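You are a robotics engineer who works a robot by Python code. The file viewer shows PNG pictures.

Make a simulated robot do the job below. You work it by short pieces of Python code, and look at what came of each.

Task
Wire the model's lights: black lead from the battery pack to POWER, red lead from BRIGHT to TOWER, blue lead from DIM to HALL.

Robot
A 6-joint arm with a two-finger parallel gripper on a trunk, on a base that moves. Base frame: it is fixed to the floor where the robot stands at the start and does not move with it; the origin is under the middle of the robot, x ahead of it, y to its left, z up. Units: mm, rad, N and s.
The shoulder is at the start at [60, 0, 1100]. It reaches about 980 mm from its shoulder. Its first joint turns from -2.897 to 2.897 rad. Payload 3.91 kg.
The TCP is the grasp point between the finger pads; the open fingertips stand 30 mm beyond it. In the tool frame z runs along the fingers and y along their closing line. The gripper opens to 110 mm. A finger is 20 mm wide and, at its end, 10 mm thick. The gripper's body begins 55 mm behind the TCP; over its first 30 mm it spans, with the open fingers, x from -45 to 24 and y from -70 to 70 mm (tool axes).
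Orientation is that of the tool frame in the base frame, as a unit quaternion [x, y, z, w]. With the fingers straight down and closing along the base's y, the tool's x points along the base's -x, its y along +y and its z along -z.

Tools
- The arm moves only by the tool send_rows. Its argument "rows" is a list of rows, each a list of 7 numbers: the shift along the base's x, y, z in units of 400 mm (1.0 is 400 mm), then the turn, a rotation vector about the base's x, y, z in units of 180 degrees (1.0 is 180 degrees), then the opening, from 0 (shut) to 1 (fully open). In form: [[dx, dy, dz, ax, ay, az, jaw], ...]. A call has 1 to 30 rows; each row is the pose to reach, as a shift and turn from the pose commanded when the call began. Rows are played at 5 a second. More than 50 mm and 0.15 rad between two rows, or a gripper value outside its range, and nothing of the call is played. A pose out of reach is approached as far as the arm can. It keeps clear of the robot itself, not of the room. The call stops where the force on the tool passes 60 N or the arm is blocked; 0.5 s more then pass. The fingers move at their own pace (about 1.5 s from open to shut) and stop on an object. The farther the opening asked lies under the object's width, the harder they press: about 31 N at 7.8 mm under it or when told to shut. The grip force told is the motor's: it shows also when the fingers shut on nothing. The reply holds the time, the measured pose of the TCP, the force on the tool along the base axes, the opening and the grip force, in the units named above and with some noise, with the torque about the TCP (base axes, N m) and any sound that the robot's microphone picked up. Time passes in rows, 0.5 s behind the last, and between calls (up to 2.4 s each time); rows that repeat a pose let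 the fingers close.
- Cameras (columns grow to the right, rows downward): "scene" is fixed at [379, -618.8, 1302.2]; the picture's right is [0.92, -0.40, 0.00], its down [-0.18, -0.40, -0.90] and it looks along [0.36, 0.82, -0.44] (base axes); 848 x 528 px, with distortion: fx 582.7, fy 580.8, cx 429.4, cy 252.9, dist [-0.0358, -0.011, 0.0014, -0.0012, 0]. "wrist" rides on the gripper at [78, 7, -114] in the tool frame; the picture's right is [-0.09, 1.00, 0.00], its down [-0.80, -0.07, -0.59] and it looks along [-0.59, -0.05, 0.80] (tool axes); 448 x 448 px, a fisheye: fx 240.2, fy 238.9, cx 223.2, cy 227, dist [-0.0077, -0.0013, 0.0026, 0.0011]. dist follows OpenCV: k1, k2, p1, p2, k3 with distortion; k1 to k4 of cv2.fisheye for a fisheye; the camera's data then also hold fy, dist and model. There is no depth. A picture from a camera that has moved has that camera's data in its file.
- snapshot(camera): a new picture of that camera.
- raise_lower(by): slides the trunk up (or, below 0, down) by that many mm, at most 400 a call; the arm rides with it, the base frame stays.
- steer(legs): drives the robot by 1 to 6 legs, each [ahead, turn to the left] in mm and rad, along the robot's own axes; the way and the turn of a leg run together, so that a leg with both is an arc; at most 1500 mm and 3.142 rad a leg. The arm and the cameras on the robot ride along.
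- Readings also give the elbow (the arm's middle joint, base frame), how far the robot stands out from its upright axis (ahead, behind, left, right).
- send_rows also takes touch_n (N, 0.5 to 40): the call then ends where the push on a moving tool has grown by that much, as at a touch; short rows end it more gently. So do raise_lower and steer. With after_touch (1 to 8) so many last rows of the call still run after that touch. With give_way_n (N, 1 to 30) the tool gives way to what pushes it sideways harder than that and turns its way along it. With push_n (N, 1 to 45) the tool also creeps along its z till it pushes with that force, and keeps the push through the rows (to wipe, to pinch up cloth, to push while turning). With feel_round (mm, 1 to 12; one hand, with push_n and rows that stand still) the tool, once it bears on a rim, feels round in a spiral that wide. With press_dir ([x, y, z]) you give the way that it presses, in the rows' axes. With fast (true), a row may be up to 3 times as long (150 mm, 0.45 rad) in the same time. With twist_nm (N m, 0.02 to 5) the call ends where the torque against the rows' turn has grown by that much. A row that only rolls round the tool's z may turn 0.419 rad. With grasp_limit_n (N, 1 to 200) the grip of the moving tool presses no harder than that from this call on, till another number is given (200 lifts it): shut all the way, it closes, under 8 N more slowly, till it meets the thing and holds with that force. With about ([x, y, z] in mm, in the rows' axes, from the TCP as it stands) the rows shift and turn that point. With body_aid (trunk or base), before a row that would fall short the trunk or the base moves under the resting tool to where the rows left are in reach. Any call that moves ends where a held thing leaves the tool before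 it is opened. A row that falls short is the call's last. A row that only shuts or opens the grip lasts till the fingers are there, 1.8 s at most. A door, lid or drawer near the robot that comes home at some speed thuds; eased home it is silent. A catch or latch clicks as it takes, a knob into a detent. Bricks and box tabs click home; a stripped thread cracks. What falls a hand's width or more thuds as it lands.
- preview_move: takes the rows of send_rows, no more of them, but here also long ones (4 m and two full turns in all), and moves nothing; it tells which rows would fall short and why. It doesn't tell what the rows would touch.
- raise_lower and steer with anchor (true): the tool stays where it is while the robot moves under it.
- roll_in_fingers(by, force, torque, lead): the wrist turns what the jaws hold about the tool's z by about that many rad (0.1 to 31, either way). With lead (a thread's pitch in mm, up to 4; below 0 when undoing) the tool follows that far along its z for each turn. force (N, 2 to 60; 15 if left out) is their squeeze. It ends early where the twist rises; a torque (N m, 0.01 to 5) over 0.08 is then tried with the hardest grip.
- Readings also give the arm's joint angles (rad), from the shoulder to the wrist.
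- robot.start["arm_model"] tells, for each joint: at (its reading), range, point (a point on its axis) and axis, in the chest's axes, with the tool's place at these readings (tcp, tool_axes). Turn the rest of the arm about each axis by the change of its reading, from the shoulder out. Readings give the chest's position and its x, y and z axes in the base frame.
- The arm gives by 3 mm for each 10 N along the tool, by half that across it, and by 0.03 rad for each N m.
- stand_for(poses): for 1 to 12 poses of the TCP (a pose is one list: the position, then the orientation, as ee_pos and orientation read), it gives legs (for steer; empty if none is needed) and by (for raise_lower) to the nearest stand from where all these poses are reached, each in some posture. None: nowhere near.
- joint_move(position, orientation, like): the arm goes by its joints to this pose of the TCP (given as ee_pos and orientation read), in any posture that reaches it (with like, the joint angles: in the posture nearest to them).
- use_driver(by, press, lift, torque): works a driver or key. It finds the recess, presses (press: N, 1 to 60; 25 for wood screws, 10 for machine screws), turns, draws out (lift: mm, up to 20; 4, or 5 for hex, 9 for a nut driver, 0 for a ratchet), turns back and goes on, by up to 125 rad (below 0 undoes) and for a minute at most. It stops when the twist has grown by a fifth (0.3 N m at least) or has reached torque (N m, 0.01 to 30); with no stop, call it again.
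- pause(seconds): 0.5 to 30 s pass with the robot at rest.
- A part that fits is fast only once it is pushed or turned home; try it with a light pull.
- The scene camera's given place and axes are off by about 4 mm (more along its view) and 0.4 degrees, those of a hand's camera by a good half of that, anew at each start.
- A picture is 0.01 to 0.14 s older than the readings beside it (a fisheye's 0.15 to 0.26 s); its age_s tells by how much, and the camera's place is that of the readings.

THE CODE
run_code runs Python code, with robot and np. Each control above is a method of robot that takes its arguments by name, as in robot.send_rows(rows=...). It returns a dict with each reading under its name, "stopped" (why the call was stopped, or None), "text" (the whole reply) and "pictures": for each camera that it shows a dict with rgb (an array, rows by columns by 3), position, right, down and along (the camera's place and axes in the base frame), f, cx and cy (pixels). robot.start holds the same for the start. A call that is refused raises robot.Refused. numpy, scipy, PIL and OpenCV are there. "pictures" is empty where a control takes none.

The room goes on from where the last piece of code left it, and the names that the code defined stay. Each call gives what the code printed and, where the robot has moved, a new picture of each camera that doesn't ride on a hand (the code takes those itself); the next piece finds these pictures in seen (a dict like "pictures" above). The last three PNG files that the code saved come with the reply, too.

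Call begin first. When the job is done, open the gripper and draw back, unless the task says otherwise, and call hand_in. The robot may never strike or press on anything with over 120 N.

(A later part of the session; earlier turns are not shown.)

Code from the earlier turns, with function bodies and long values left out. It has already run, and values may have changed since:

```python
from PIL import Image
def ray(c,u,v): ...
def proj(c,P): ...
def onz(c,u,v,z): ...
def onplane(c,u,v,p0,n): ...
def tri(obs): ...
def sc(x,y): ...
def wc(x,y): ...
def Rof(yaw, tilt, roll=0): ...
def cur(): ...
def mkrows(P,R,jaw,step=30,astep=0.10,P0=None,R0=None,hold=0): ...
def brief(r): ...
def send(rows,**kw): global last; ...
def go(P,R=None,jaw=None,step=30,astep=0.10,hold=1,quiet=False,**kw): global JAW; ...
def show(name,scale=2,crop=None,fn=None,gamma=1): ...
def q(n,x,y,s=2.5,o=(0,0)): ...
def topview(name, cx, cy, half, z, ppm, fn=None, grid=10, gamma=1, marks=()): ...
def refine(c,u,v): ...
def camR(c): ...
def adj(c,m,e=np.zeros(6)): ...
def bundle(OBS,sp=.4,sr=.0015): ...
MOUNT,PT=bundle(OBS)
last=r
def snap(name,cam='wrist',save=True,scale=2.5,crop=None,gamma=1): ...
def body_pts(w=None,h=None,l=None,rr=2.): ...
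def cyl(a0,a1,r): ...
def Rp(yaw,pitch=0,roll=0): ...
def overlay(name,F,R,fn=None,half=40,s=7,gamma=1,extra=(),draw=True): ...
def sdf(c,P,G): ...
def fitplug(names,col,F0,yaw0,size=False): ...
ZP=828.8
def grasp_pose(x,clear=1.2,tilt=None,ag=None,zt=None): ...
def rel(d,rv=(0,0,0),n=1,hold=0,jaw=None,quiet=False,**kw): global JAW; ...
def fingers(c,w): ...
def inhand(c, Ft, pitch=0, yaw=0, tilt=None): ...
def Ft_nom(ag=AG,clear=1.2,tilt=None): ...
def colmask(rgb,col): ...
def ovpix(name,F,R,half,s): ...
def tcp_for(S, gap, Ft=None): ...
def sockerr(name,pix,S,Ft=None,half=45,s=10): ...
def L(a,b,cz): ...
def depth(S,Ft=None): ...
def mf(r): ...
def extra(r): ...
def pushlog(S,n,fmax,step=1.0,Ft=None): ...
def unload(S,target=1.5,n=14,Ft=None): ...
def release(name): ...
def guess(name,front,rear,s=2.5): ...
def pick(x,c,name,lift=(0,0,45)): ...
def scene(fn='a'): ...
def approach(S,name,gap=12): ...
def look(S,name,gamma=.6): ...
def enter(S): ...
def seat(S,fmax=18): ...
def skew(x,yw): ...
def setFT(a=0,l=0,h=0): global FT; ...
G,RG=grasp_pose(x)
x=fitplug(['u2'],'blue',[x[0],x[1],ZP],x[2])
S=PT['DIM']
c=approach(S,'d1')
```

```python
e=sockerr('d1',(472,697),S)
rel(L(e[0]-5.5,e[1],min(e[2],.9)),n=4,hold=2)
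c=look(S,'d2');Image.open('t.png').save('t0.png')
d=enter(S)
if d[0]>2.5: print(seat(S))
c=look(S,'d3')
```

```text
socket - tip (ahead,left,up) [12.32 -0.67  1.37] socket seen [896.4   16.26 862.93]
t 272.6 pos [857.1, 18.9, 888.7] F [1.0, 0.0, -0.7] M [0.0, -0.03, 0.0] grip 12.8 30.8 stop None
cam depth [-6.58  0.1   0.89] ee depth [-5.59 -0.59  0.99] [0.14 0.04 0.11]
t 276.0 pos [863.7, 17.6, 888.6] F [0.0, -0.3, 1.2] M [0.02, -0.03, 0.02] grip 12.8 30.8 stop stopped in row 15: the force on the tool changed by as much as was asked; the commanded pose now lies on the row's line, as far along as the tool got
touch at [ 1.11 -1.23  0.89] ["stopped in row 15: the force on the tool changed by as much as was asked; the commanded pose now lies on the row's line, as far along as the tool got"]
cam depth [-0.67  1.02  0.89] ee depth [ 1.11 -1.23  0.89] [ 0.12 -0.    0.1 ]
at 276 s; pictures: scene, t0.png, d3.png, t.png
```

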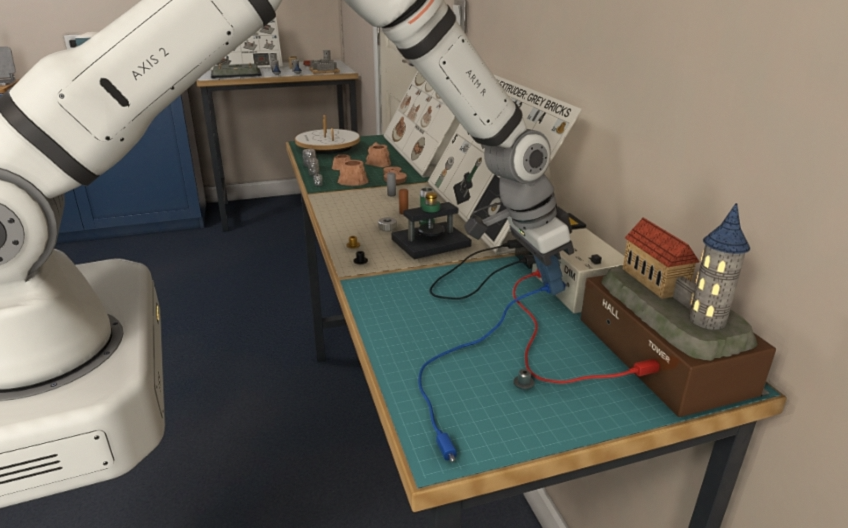

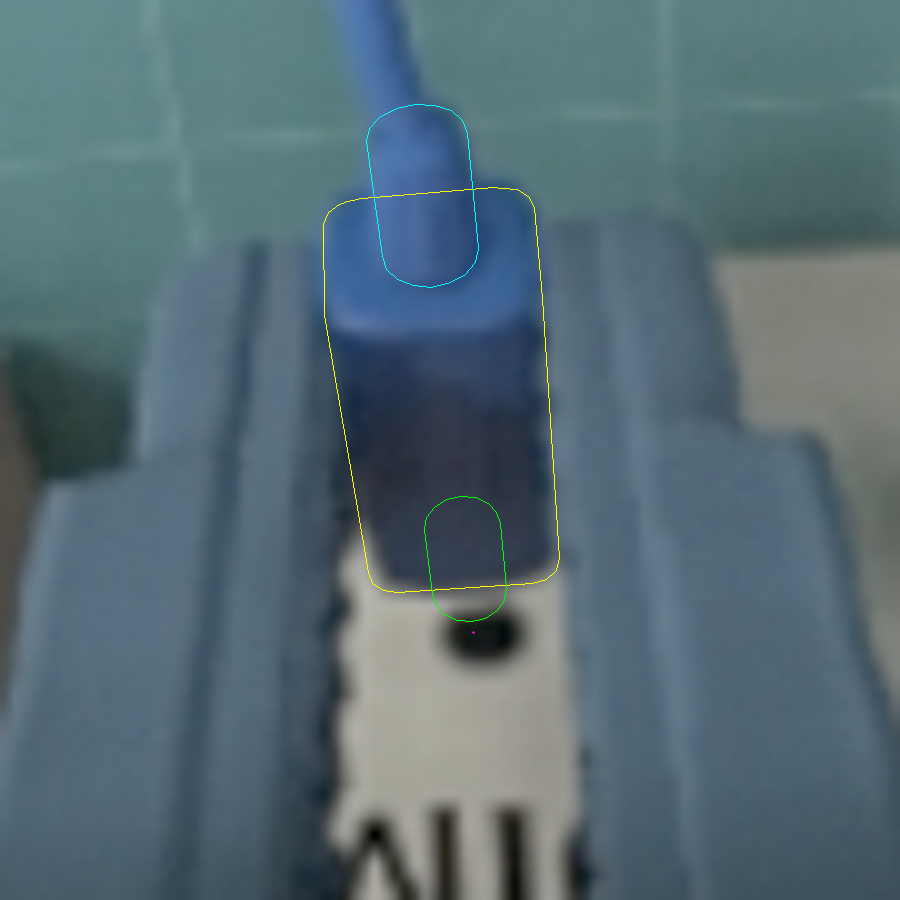

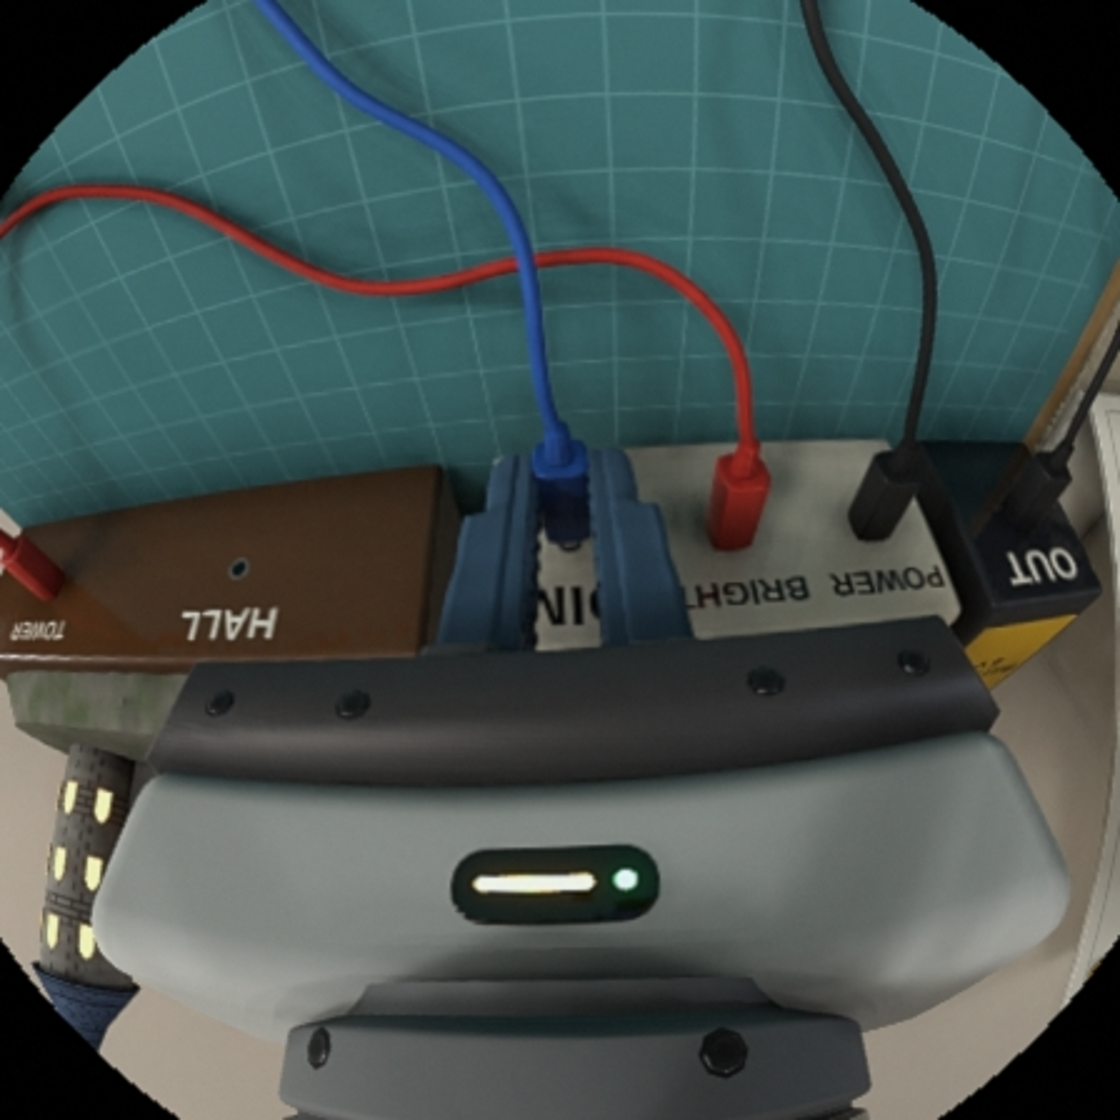

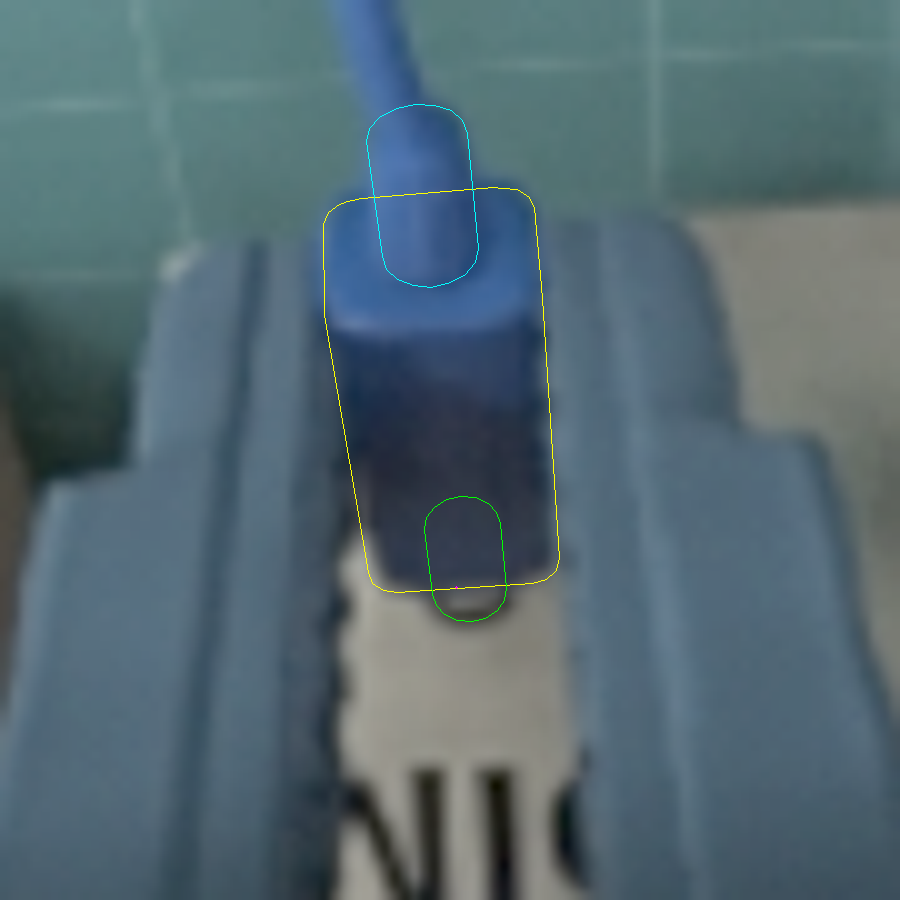

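```python
rel(L(-3,0,0),n=2,hold=1)
rel(L(0,.2,.8),n=1,hold=2)
r=rel(L(12,0,0),n=24,touch_n=4);d=depth(S);print(d)
c=look(S,'d4');Image.open('t.png').save('t0.png')
if d[0]>2.5: print(seat(S));c=look(S,'d5')
```

```text
t 276.7 pos [860.2, 17.5, 888.2] F [-0.3, -0.5, -0.1] M [0.0, 0.01, 0.02] grip 12.8 31.3 stop None
t 277.4 pos [860.6, 17.6, 888.6] F [0.7, -0.1, -0.7] M [0.01, 0.02, -0.01] grip 12.8 30.9 stop None
t 279.7 pos [863.2, 17.4, 889.4] F [-0.4, -1.0, 0.2] M [0.01, 0.0, 0.0] grip 12.8 31.3 stop stopped in row 9: the force on the tool changed by as much as was asked; the commanded pose now lies on the row's line, as far along as the tool got
[ 0.64 -1.52  1.7 ]
cam depth [-0.5  -0.87  1.77] ee depth [ 0.64 -1.52  1.7 ] [ 0.12  0.09 -0.02]
at 280 s; pictures: scene, d4.png, t.png, t0.png
```

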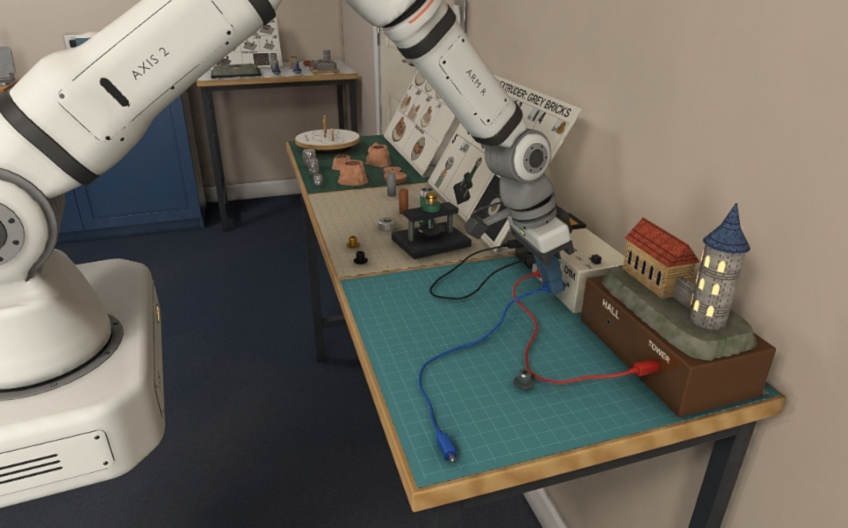

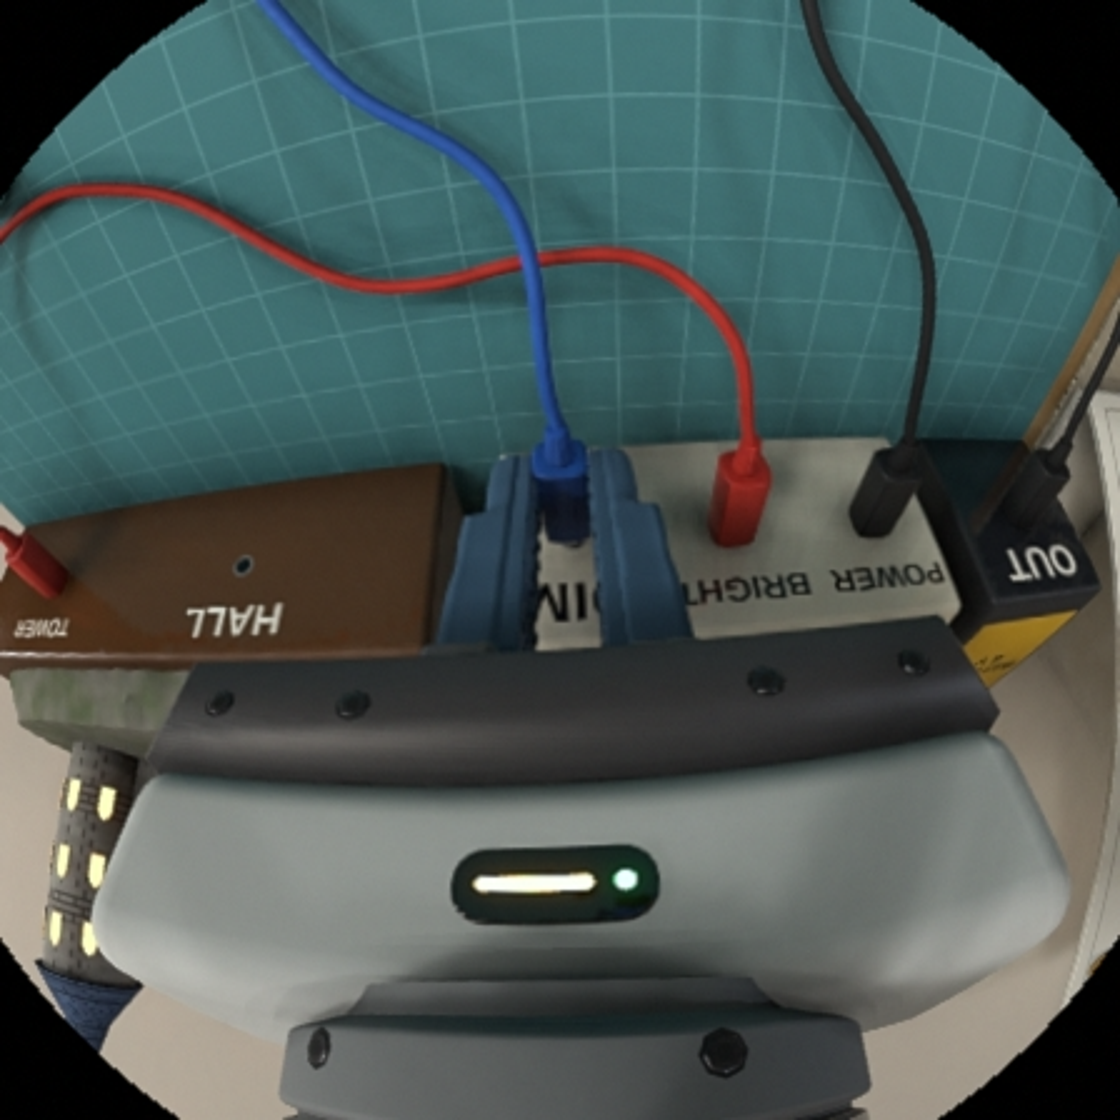

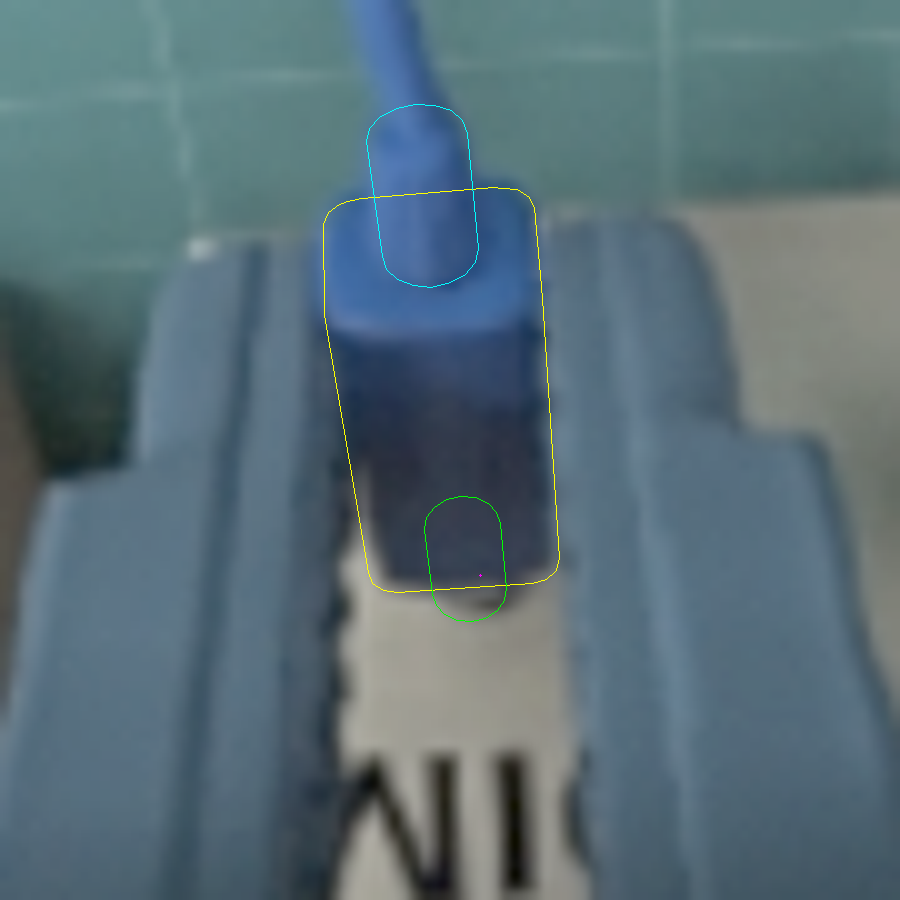

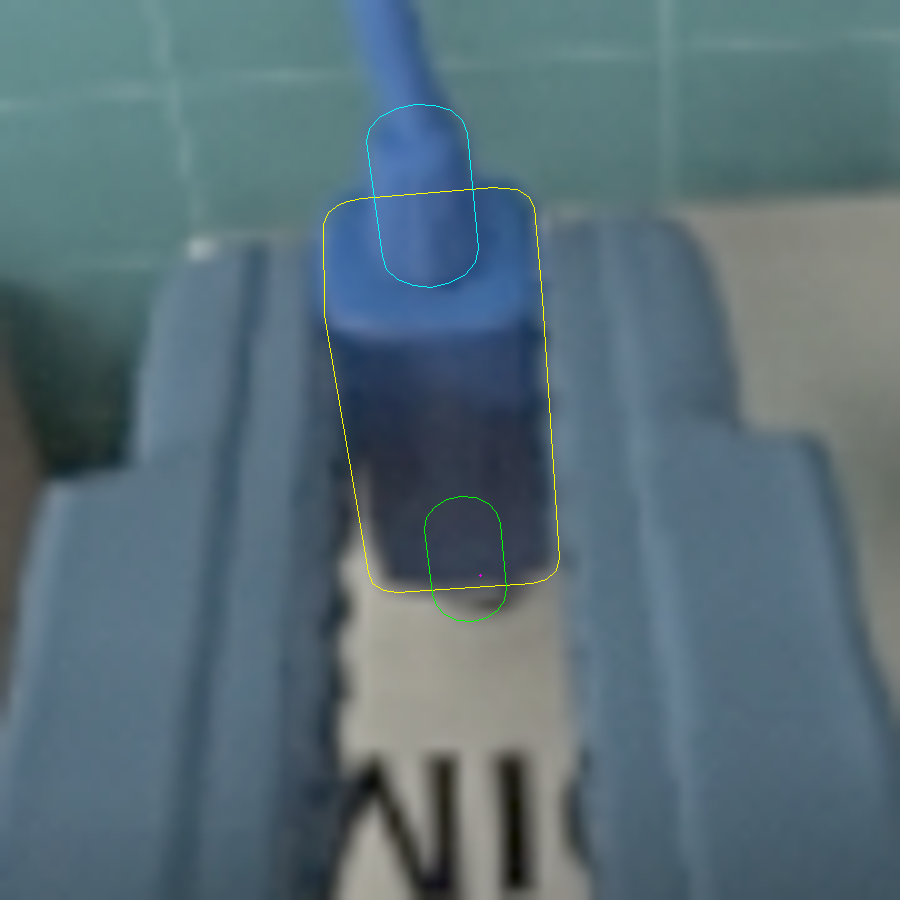

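```python
rel(L(-2.5,0,0),n=2,hold=1)
rel(L(0,1.1,0),n=1,hold=2)
c=look(S,'d5');Image.open('t.png').save('t0.png')
r=rel(L(12,0,0),n=24,touch_n=4);d=depth(S);print(d)
if d[0]>2.3: print(seat(S))
c=look(S,'d6')
```

```text
t 280.6 pos [861.9, 17.7, 889.0] F [-0.3, 0.0, 0.1] M [-0.03, -0.02, 0.03] grip 12.8 31.2 stop None
t 281.3 pos [860.5, 18.7, 888.8] F [0.1, -0.1, -0.4] M [0.01, -0.02, 0.01] grip 12.8 30.8 stop None
cam depth [-3.75  0.58  1.5 ] ee depth [-2.18 -0.45  1.09] [0.05 0.04 0.06]
t 284.8 pos [866.1, 17.9, 888.5] F [-0.5, -1.1, 0.9] M [-0.01, -0.01, -0.03] grip 12.8 31.0 stop stopped in row 15: the force on the tool changed by as much as was asked; the commanded pose now lies on the row's line, as far along as the tool got
[ 3.42 -0.9   0.75]
0 depth [ 3.4  -0.83  0.74] F [-2.73 -1.32 -0.68] M [-0.02, 0.11, -0.07] []
1 depth [ 3.5  -0.78  0.74] F [-4.81 -0.64  1.51] M [-0.01, 0.08, -0.05] []
2 depth [ 2.96 -1.34  1.14] F [-6.37 -0.2   1.43] M [0.0, 0.13, -0.01] []
3 depth [4.96 0.47 2.04] F [-8.35 -1.49  1.6 ] M [0.0, 0.17, -0.04] []
4 depth [ 4.93 -0.73  1.29] F [-11.    -0.96   1.41] M [-0.04, 0.22, -0.02] []
5 depth [ 7.66 -0.36  0.24] F [-9.8  -1.93  0.72] M [-0.05, 0.19, -0.05] []
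6 depth [ 9.98 -0.57  0.34] F [-9.31 -2.78  0.98] M [-0.03, 0.21, -0.09] ['heard: snap']
7 depth [ 9.99 -0.69  0.34] F [-12.27  -2.36   2.13] M [-0.06, 0.25, -0.08] []
8 depth [10.04 -0.68  0.29] F [-15.01  -2.41   1.74] M [-0.04, 0.26, -0.06] []
True
cam depth [ 9.39 -0.22  1.39] ee depth [10.04 -0.68  0.29] [-0.01  1.12 -0.14]
at 293 s; pictures: scene, t0.png, d6.png, t.png
```

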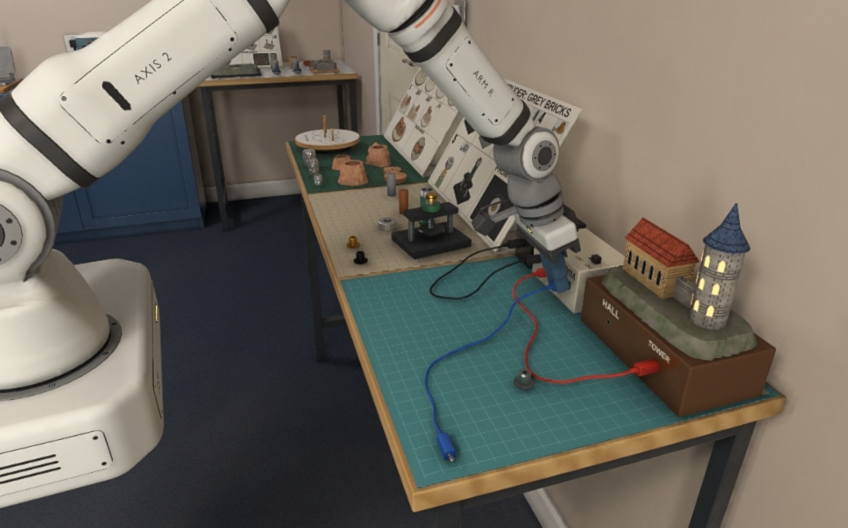

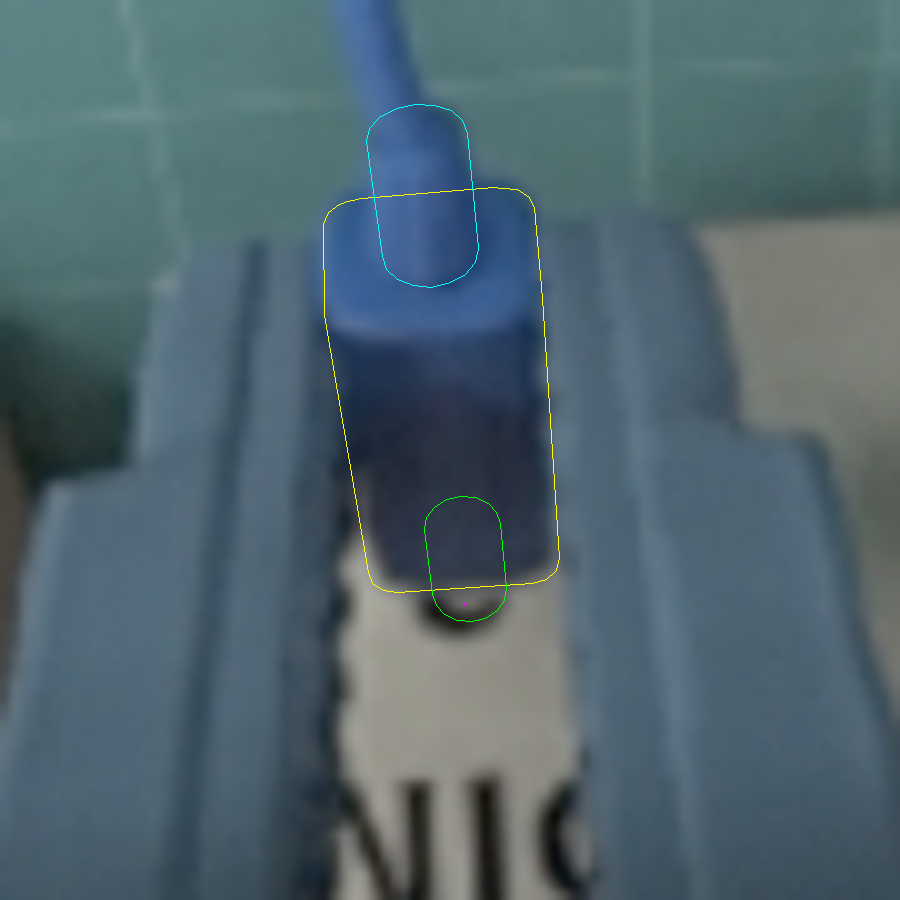

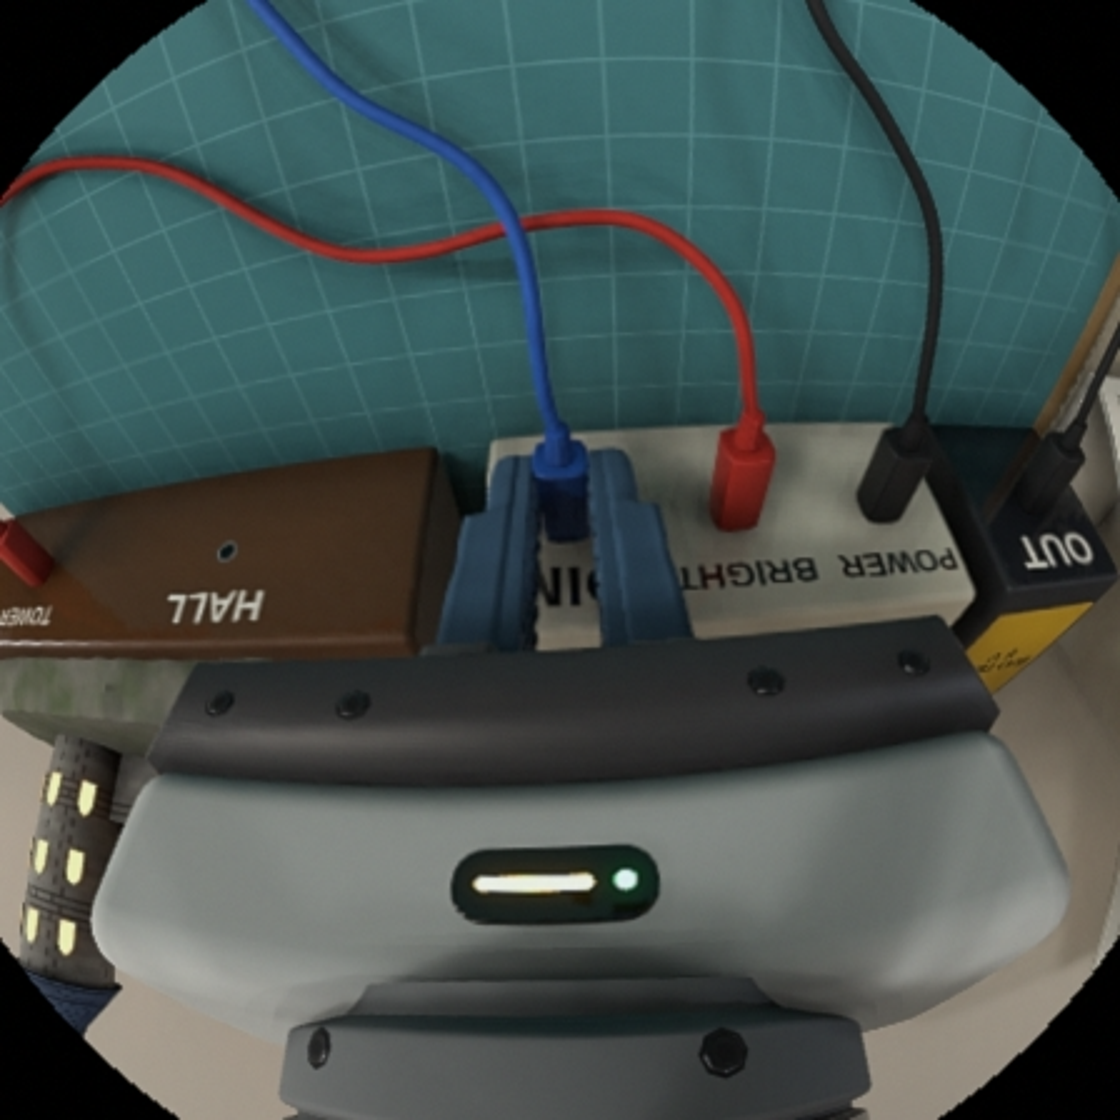

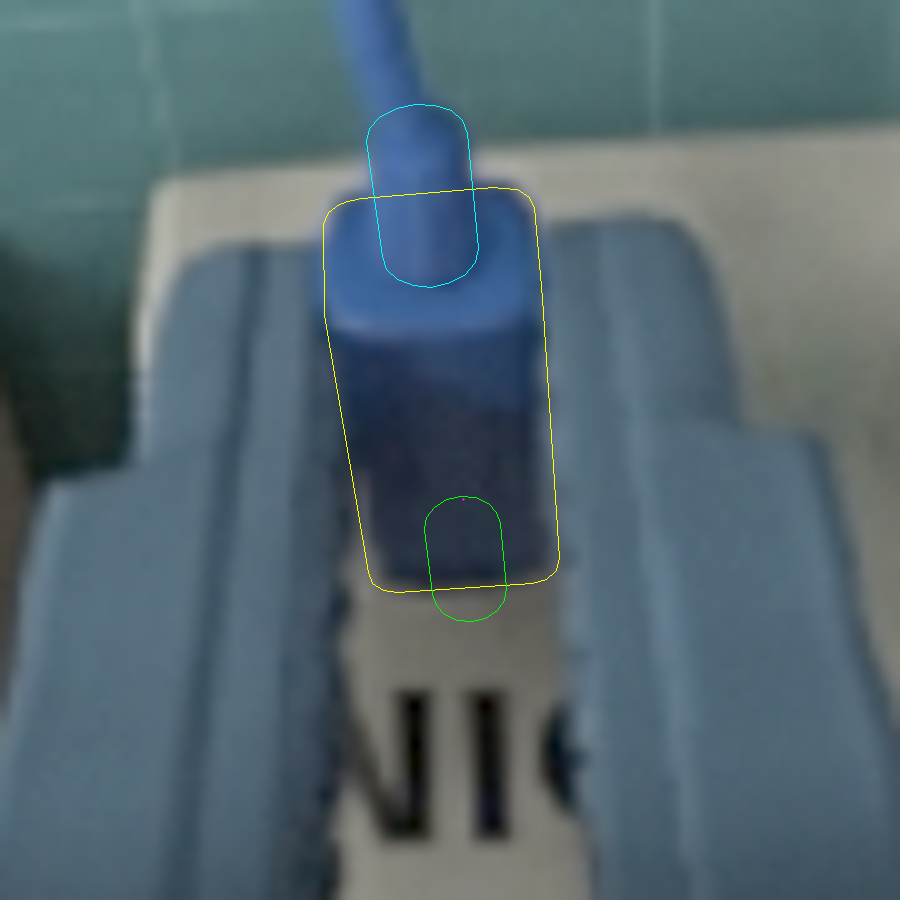

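```python
unload(S)
release('c')
go([780,-10,990],Rof(-15,10))
go([630,-140,985],Rof(-70,10))
go([590,-180,950],Rof(-95,10));snap('v1');print(last['joint angles'])
```

```text
0 depth [10.04 -0.58  0.29] F [-10.11  -1.25   1.05] M [-0.01, 0.24, -0.06] []
1 depth [ 9.96 -0.54  0.29] F [-5.69 -0.88  0.14] M [-0.03, 0.14, -0.02] []
2 depth [ 9.96 -0.54  0.29] F [-3.93 -1.34 -1.38] M [-0.02, 0.15, -0.03] []
3 depth [ 9.96 -0.54  0.29] F [-3.5  -1.11 -1.87] M [0.02, 0.14, -0.03] []
4 depth [10.01 -0.54  0.25] F [ 1.21 -3.14 -0.17] M [-0.09, -0.04, -0.09] []
5 depth [ 9.91 -0.65  0.25] F [ 3.72 -3.76 -2.03] M [-0.08, -0.02, -0.1] []
t 300.3 pos [872.5, 19.4, 889.3] F [-0.1, 0.4, 0.1] M [0.0, 0.02, 0.02] grip 29.6 0.0 stop None
[]
t 301.9 pos [861.0, 20.1, 929.8] F [0.7, -0.2, -0.8] M [0.0, -0.05, -0.03] grip 29.6 0.1 stop None
[]
t 303.3 pos [780.2, -10.7, 992.5] F [0.9, 0.7, -0.4] M [0.02, -0.01, -0.01] grip 29.6 0.1 stop None
t 305.8 pos [629.5, -140.8, 981.6] F [0.7, -0.5, -0.4] M [0.01, 0.02, 0.01] grip 29.6 0.1 stop None
t 307.2 pos [588.9, -180.3, 950.5] F [0.8, 0.0, 0.5] M [0.0, -0.01, 0.0] grip 29.6 0.1 stop None
[0.356, 0.412, 0.0, 2.192, -0.34, 0.517, 1.6]
at 307 s; pictures: scene, c.png, v1.png
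```

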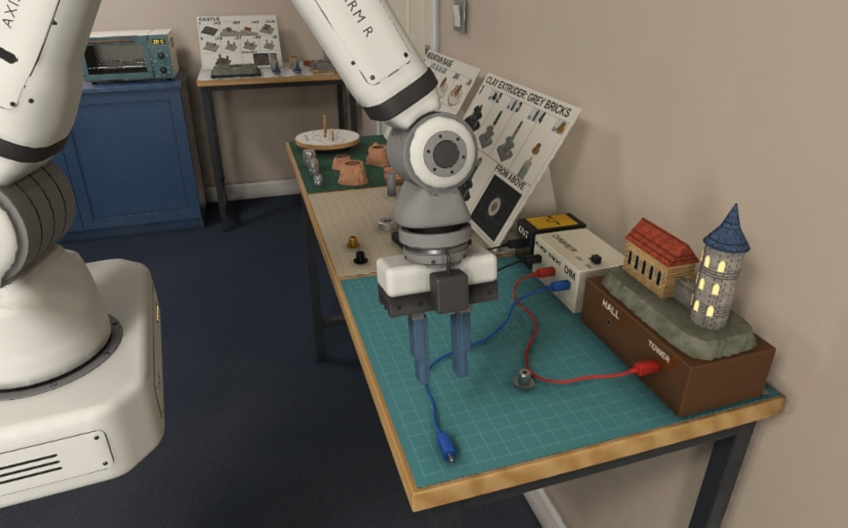

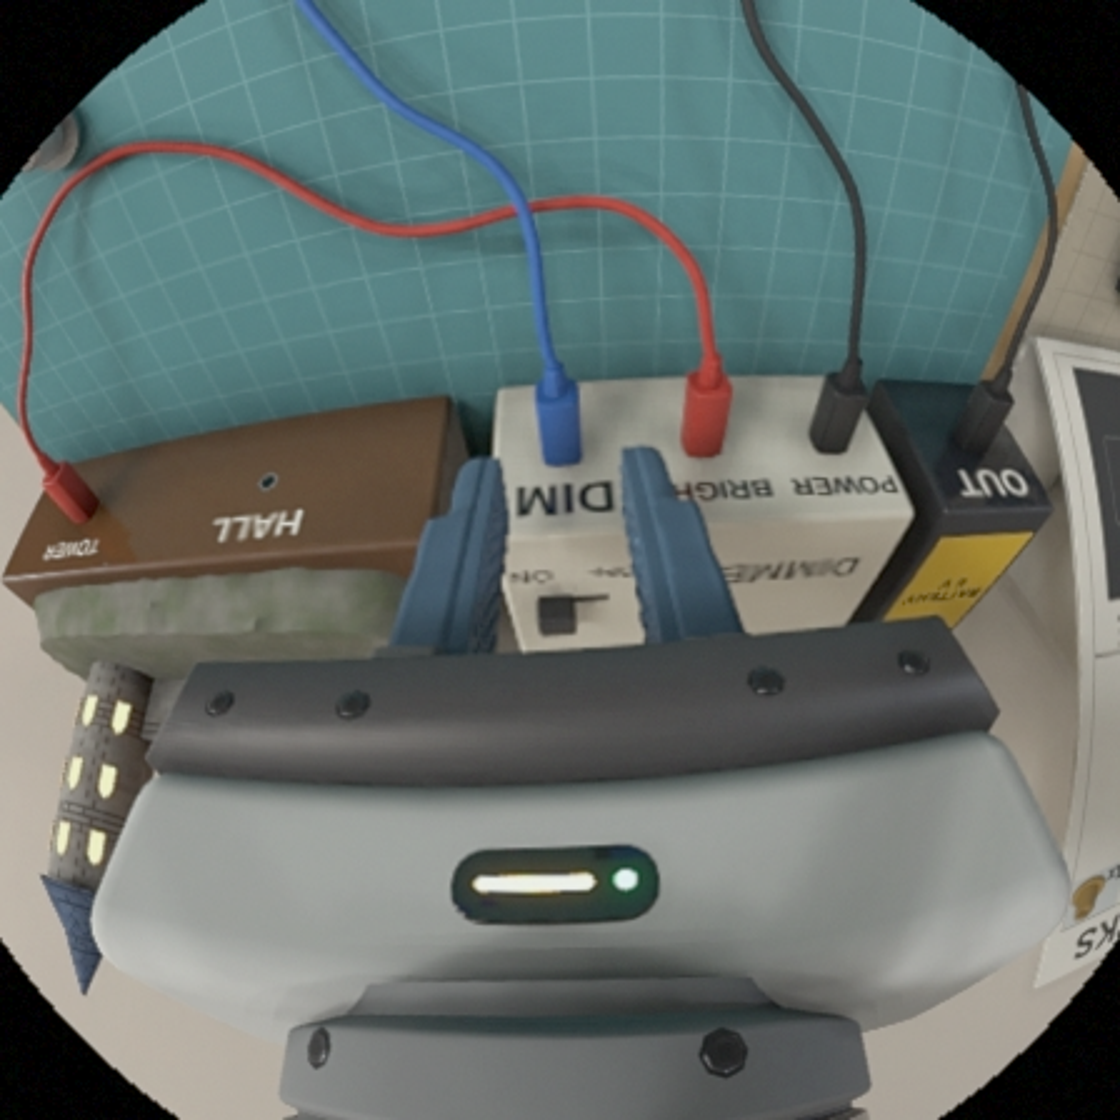

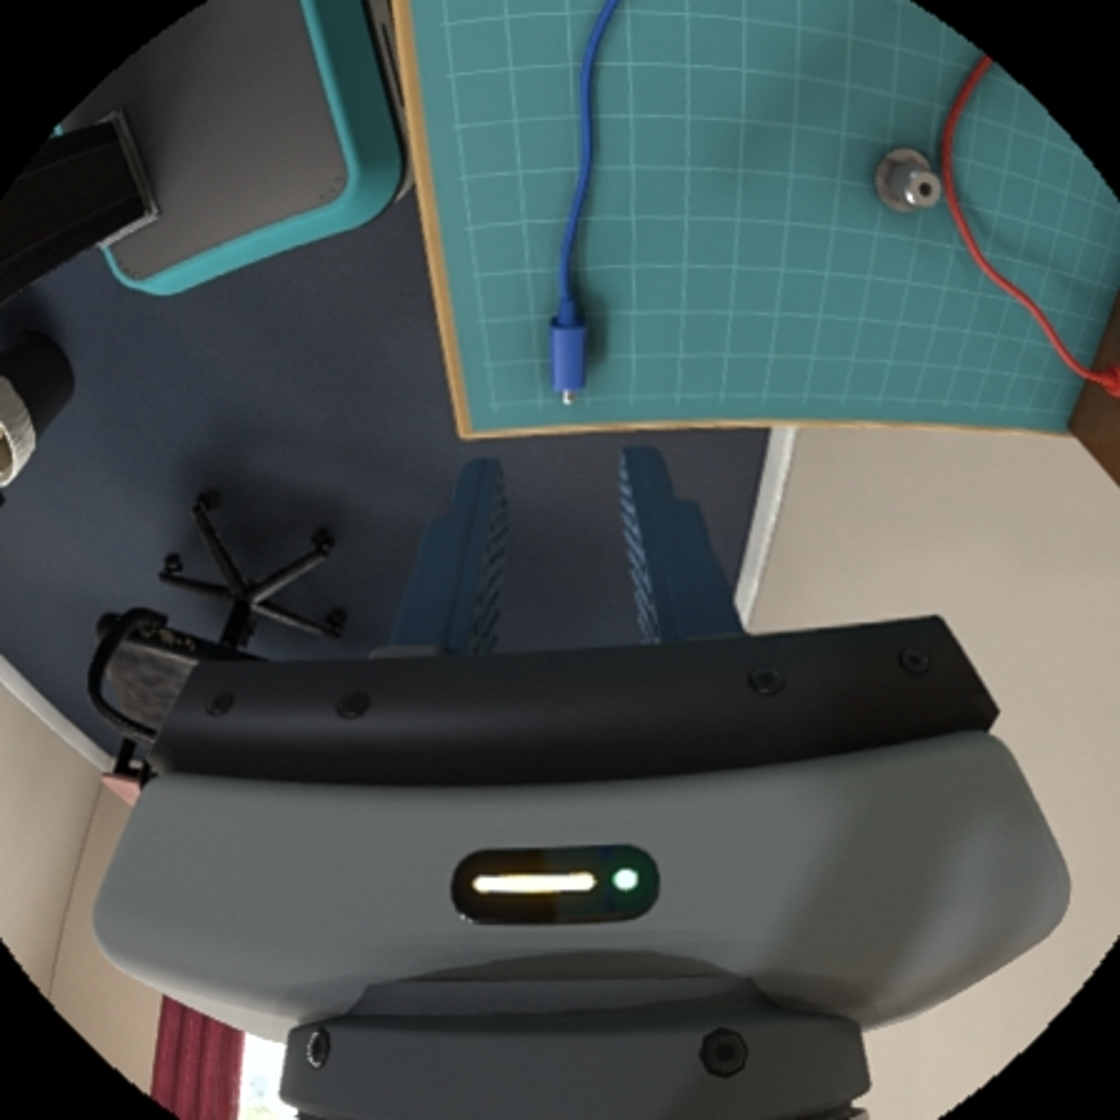

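```python
setFT()
x=guess('v1',(568,390),(568,324));x=fitplug(['v1'],'blue',[x[0],x[1],ZP],x[2]);print(x)
G,RG=grasp_pose(x)
go(G+[0,0,28],RG,jaw=.28,hold=2,step=20)
c=snap('v2',save=False);x=fitplug(['v2'],'blue',[x[0],x[1],ZP],x[2]);print(x,c['Pt'])
overlay('v2',[x[0],x[1],ZP],Rp(x[2]),'t0.png',half=60,gamma=.7)
if pick(x,c,'bn',lift=(8,8,45)):
    go([665,-105,935],Rof(-58,20),step=15);scene('a')
    go([760,-70,940],Rof(-18,20),step=15);scene('b')
```

```text
[ 586.32 -203.74  -99.83]
t 308.6 pos [591.4, -177.4, 884.0] F [0.4, -0.7, 0.2] M [0.03, 0.0, 0.0] grip 31.0 0.1 stop None
[ 587.39 -203.59  -99.06] [ 590.2  -176.31  883.53]
shift [  1.94  -1.96 -23.22] [ 0.33 -0.1   0.77]
t 311.0 pos [593.2, -179.2, 859.4] F [-0.7, -0.3, 0.2] M [-0.02, -0.01, 0.02] grip 31.0 0.0 stop None
t 314.7 pos [593.8, -181.1, 853.5] F [-1.1, 0.5, 0.5] M [-0.02, -0.01, -0.03] grip 30.9 0.0 stop stopped in row 16: the force on the tool changed by as much as was asked; the commanded pose now lies on the row's line, as far along as the tool got
t 315.1 pos [593.7, -180.4, 854.3] F [-0.2, -0.2, -0.4] M [0.05, 0.0, 0.02] grip 30.9 0.0 stop None
t 316.9 pos [593.4, -180.9, 856.0] F [0.7, 0.6, 0.2] M [0.0, -0.02, -0.02] grip 12.7 31.6 stop None
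t 318.6 pos [603.2, -171.7, 901.0] F [-0.1, 0.8, 0.3] M [-0.03, 0.01, -0.01] grip 12.7 30.9 stop None
[]
t 320.7 pos [663.8, -103.3, 933.4] F [0.2, -0.2, 0.1] M [0.0, -0.01, -0.01] grip 12.7 30.9 stop None
t 322.6 pos [760.4, -72.7, 941.0] F [-0.1, 0.3, -0.8] M [-0.02, 0.01, 0.05] grip 12.7 31.3 stop None
at 323 s; pictures: scene, t.png, a.png, b.png
```

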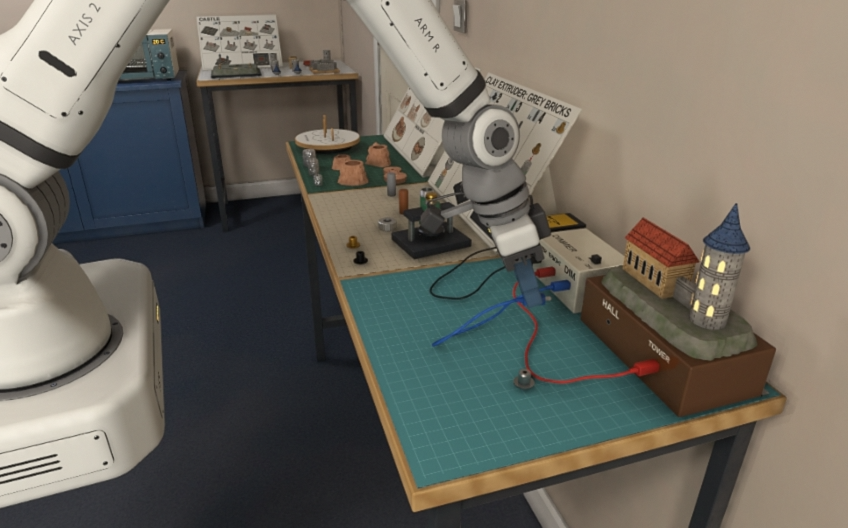

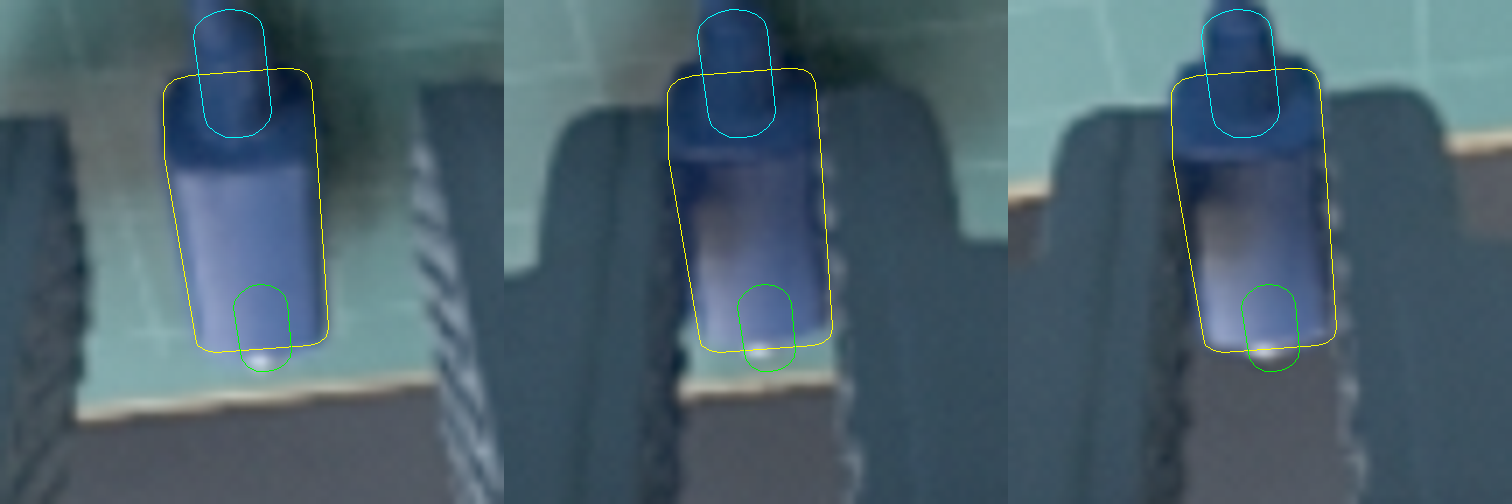

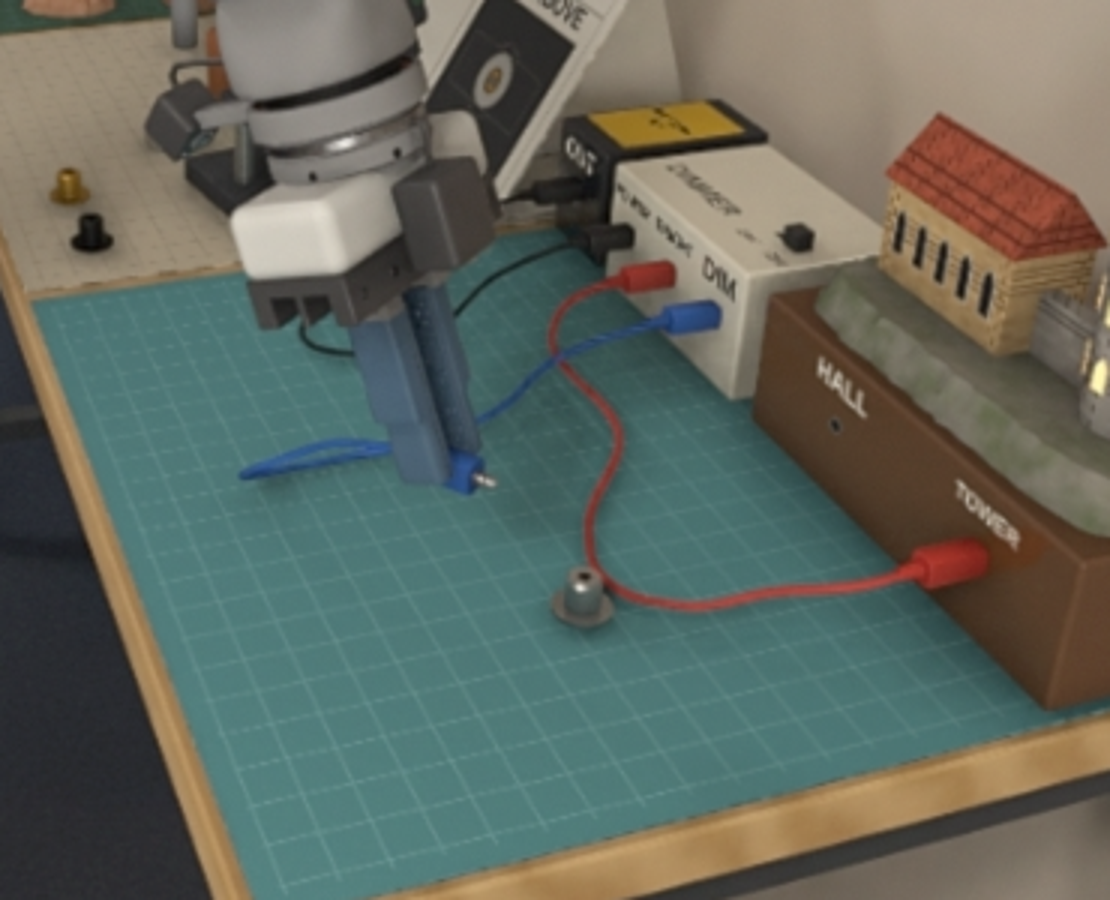

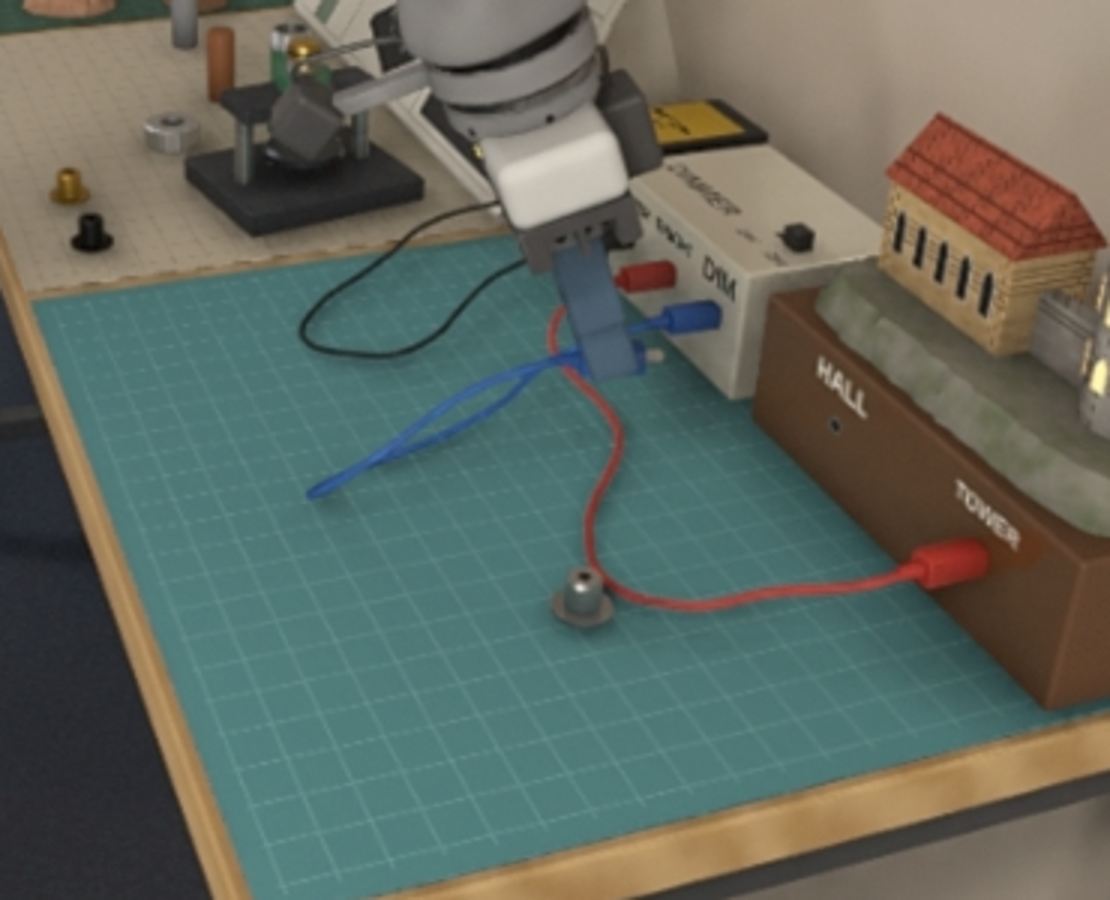

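```python
setFT(-.4,0,-.6)
S=PT['HALL'];c=approach(S,'h1');scene('a')
```

```text
t 324.2 pos [824.1, -87.6, 907.2] F [-0.8, -0.8, -0.4] M [-0.03, 0.0, -0.01] grip 12.7 31.1 stop None
t 325.4 pos [838.5, -92.0, 889.5] F [-0.4, 0.4, 1.0] M [-0.02, 0.03, 0.01] grip 12.7 30.8 stop None
cam depth [-13.06   0.72   1.41] ee depth [-13.14  -0.74   1.39] [-0.03  0.03  0.02]
at 325 s; pictures: scene, h1.png, t.png, a.png
```

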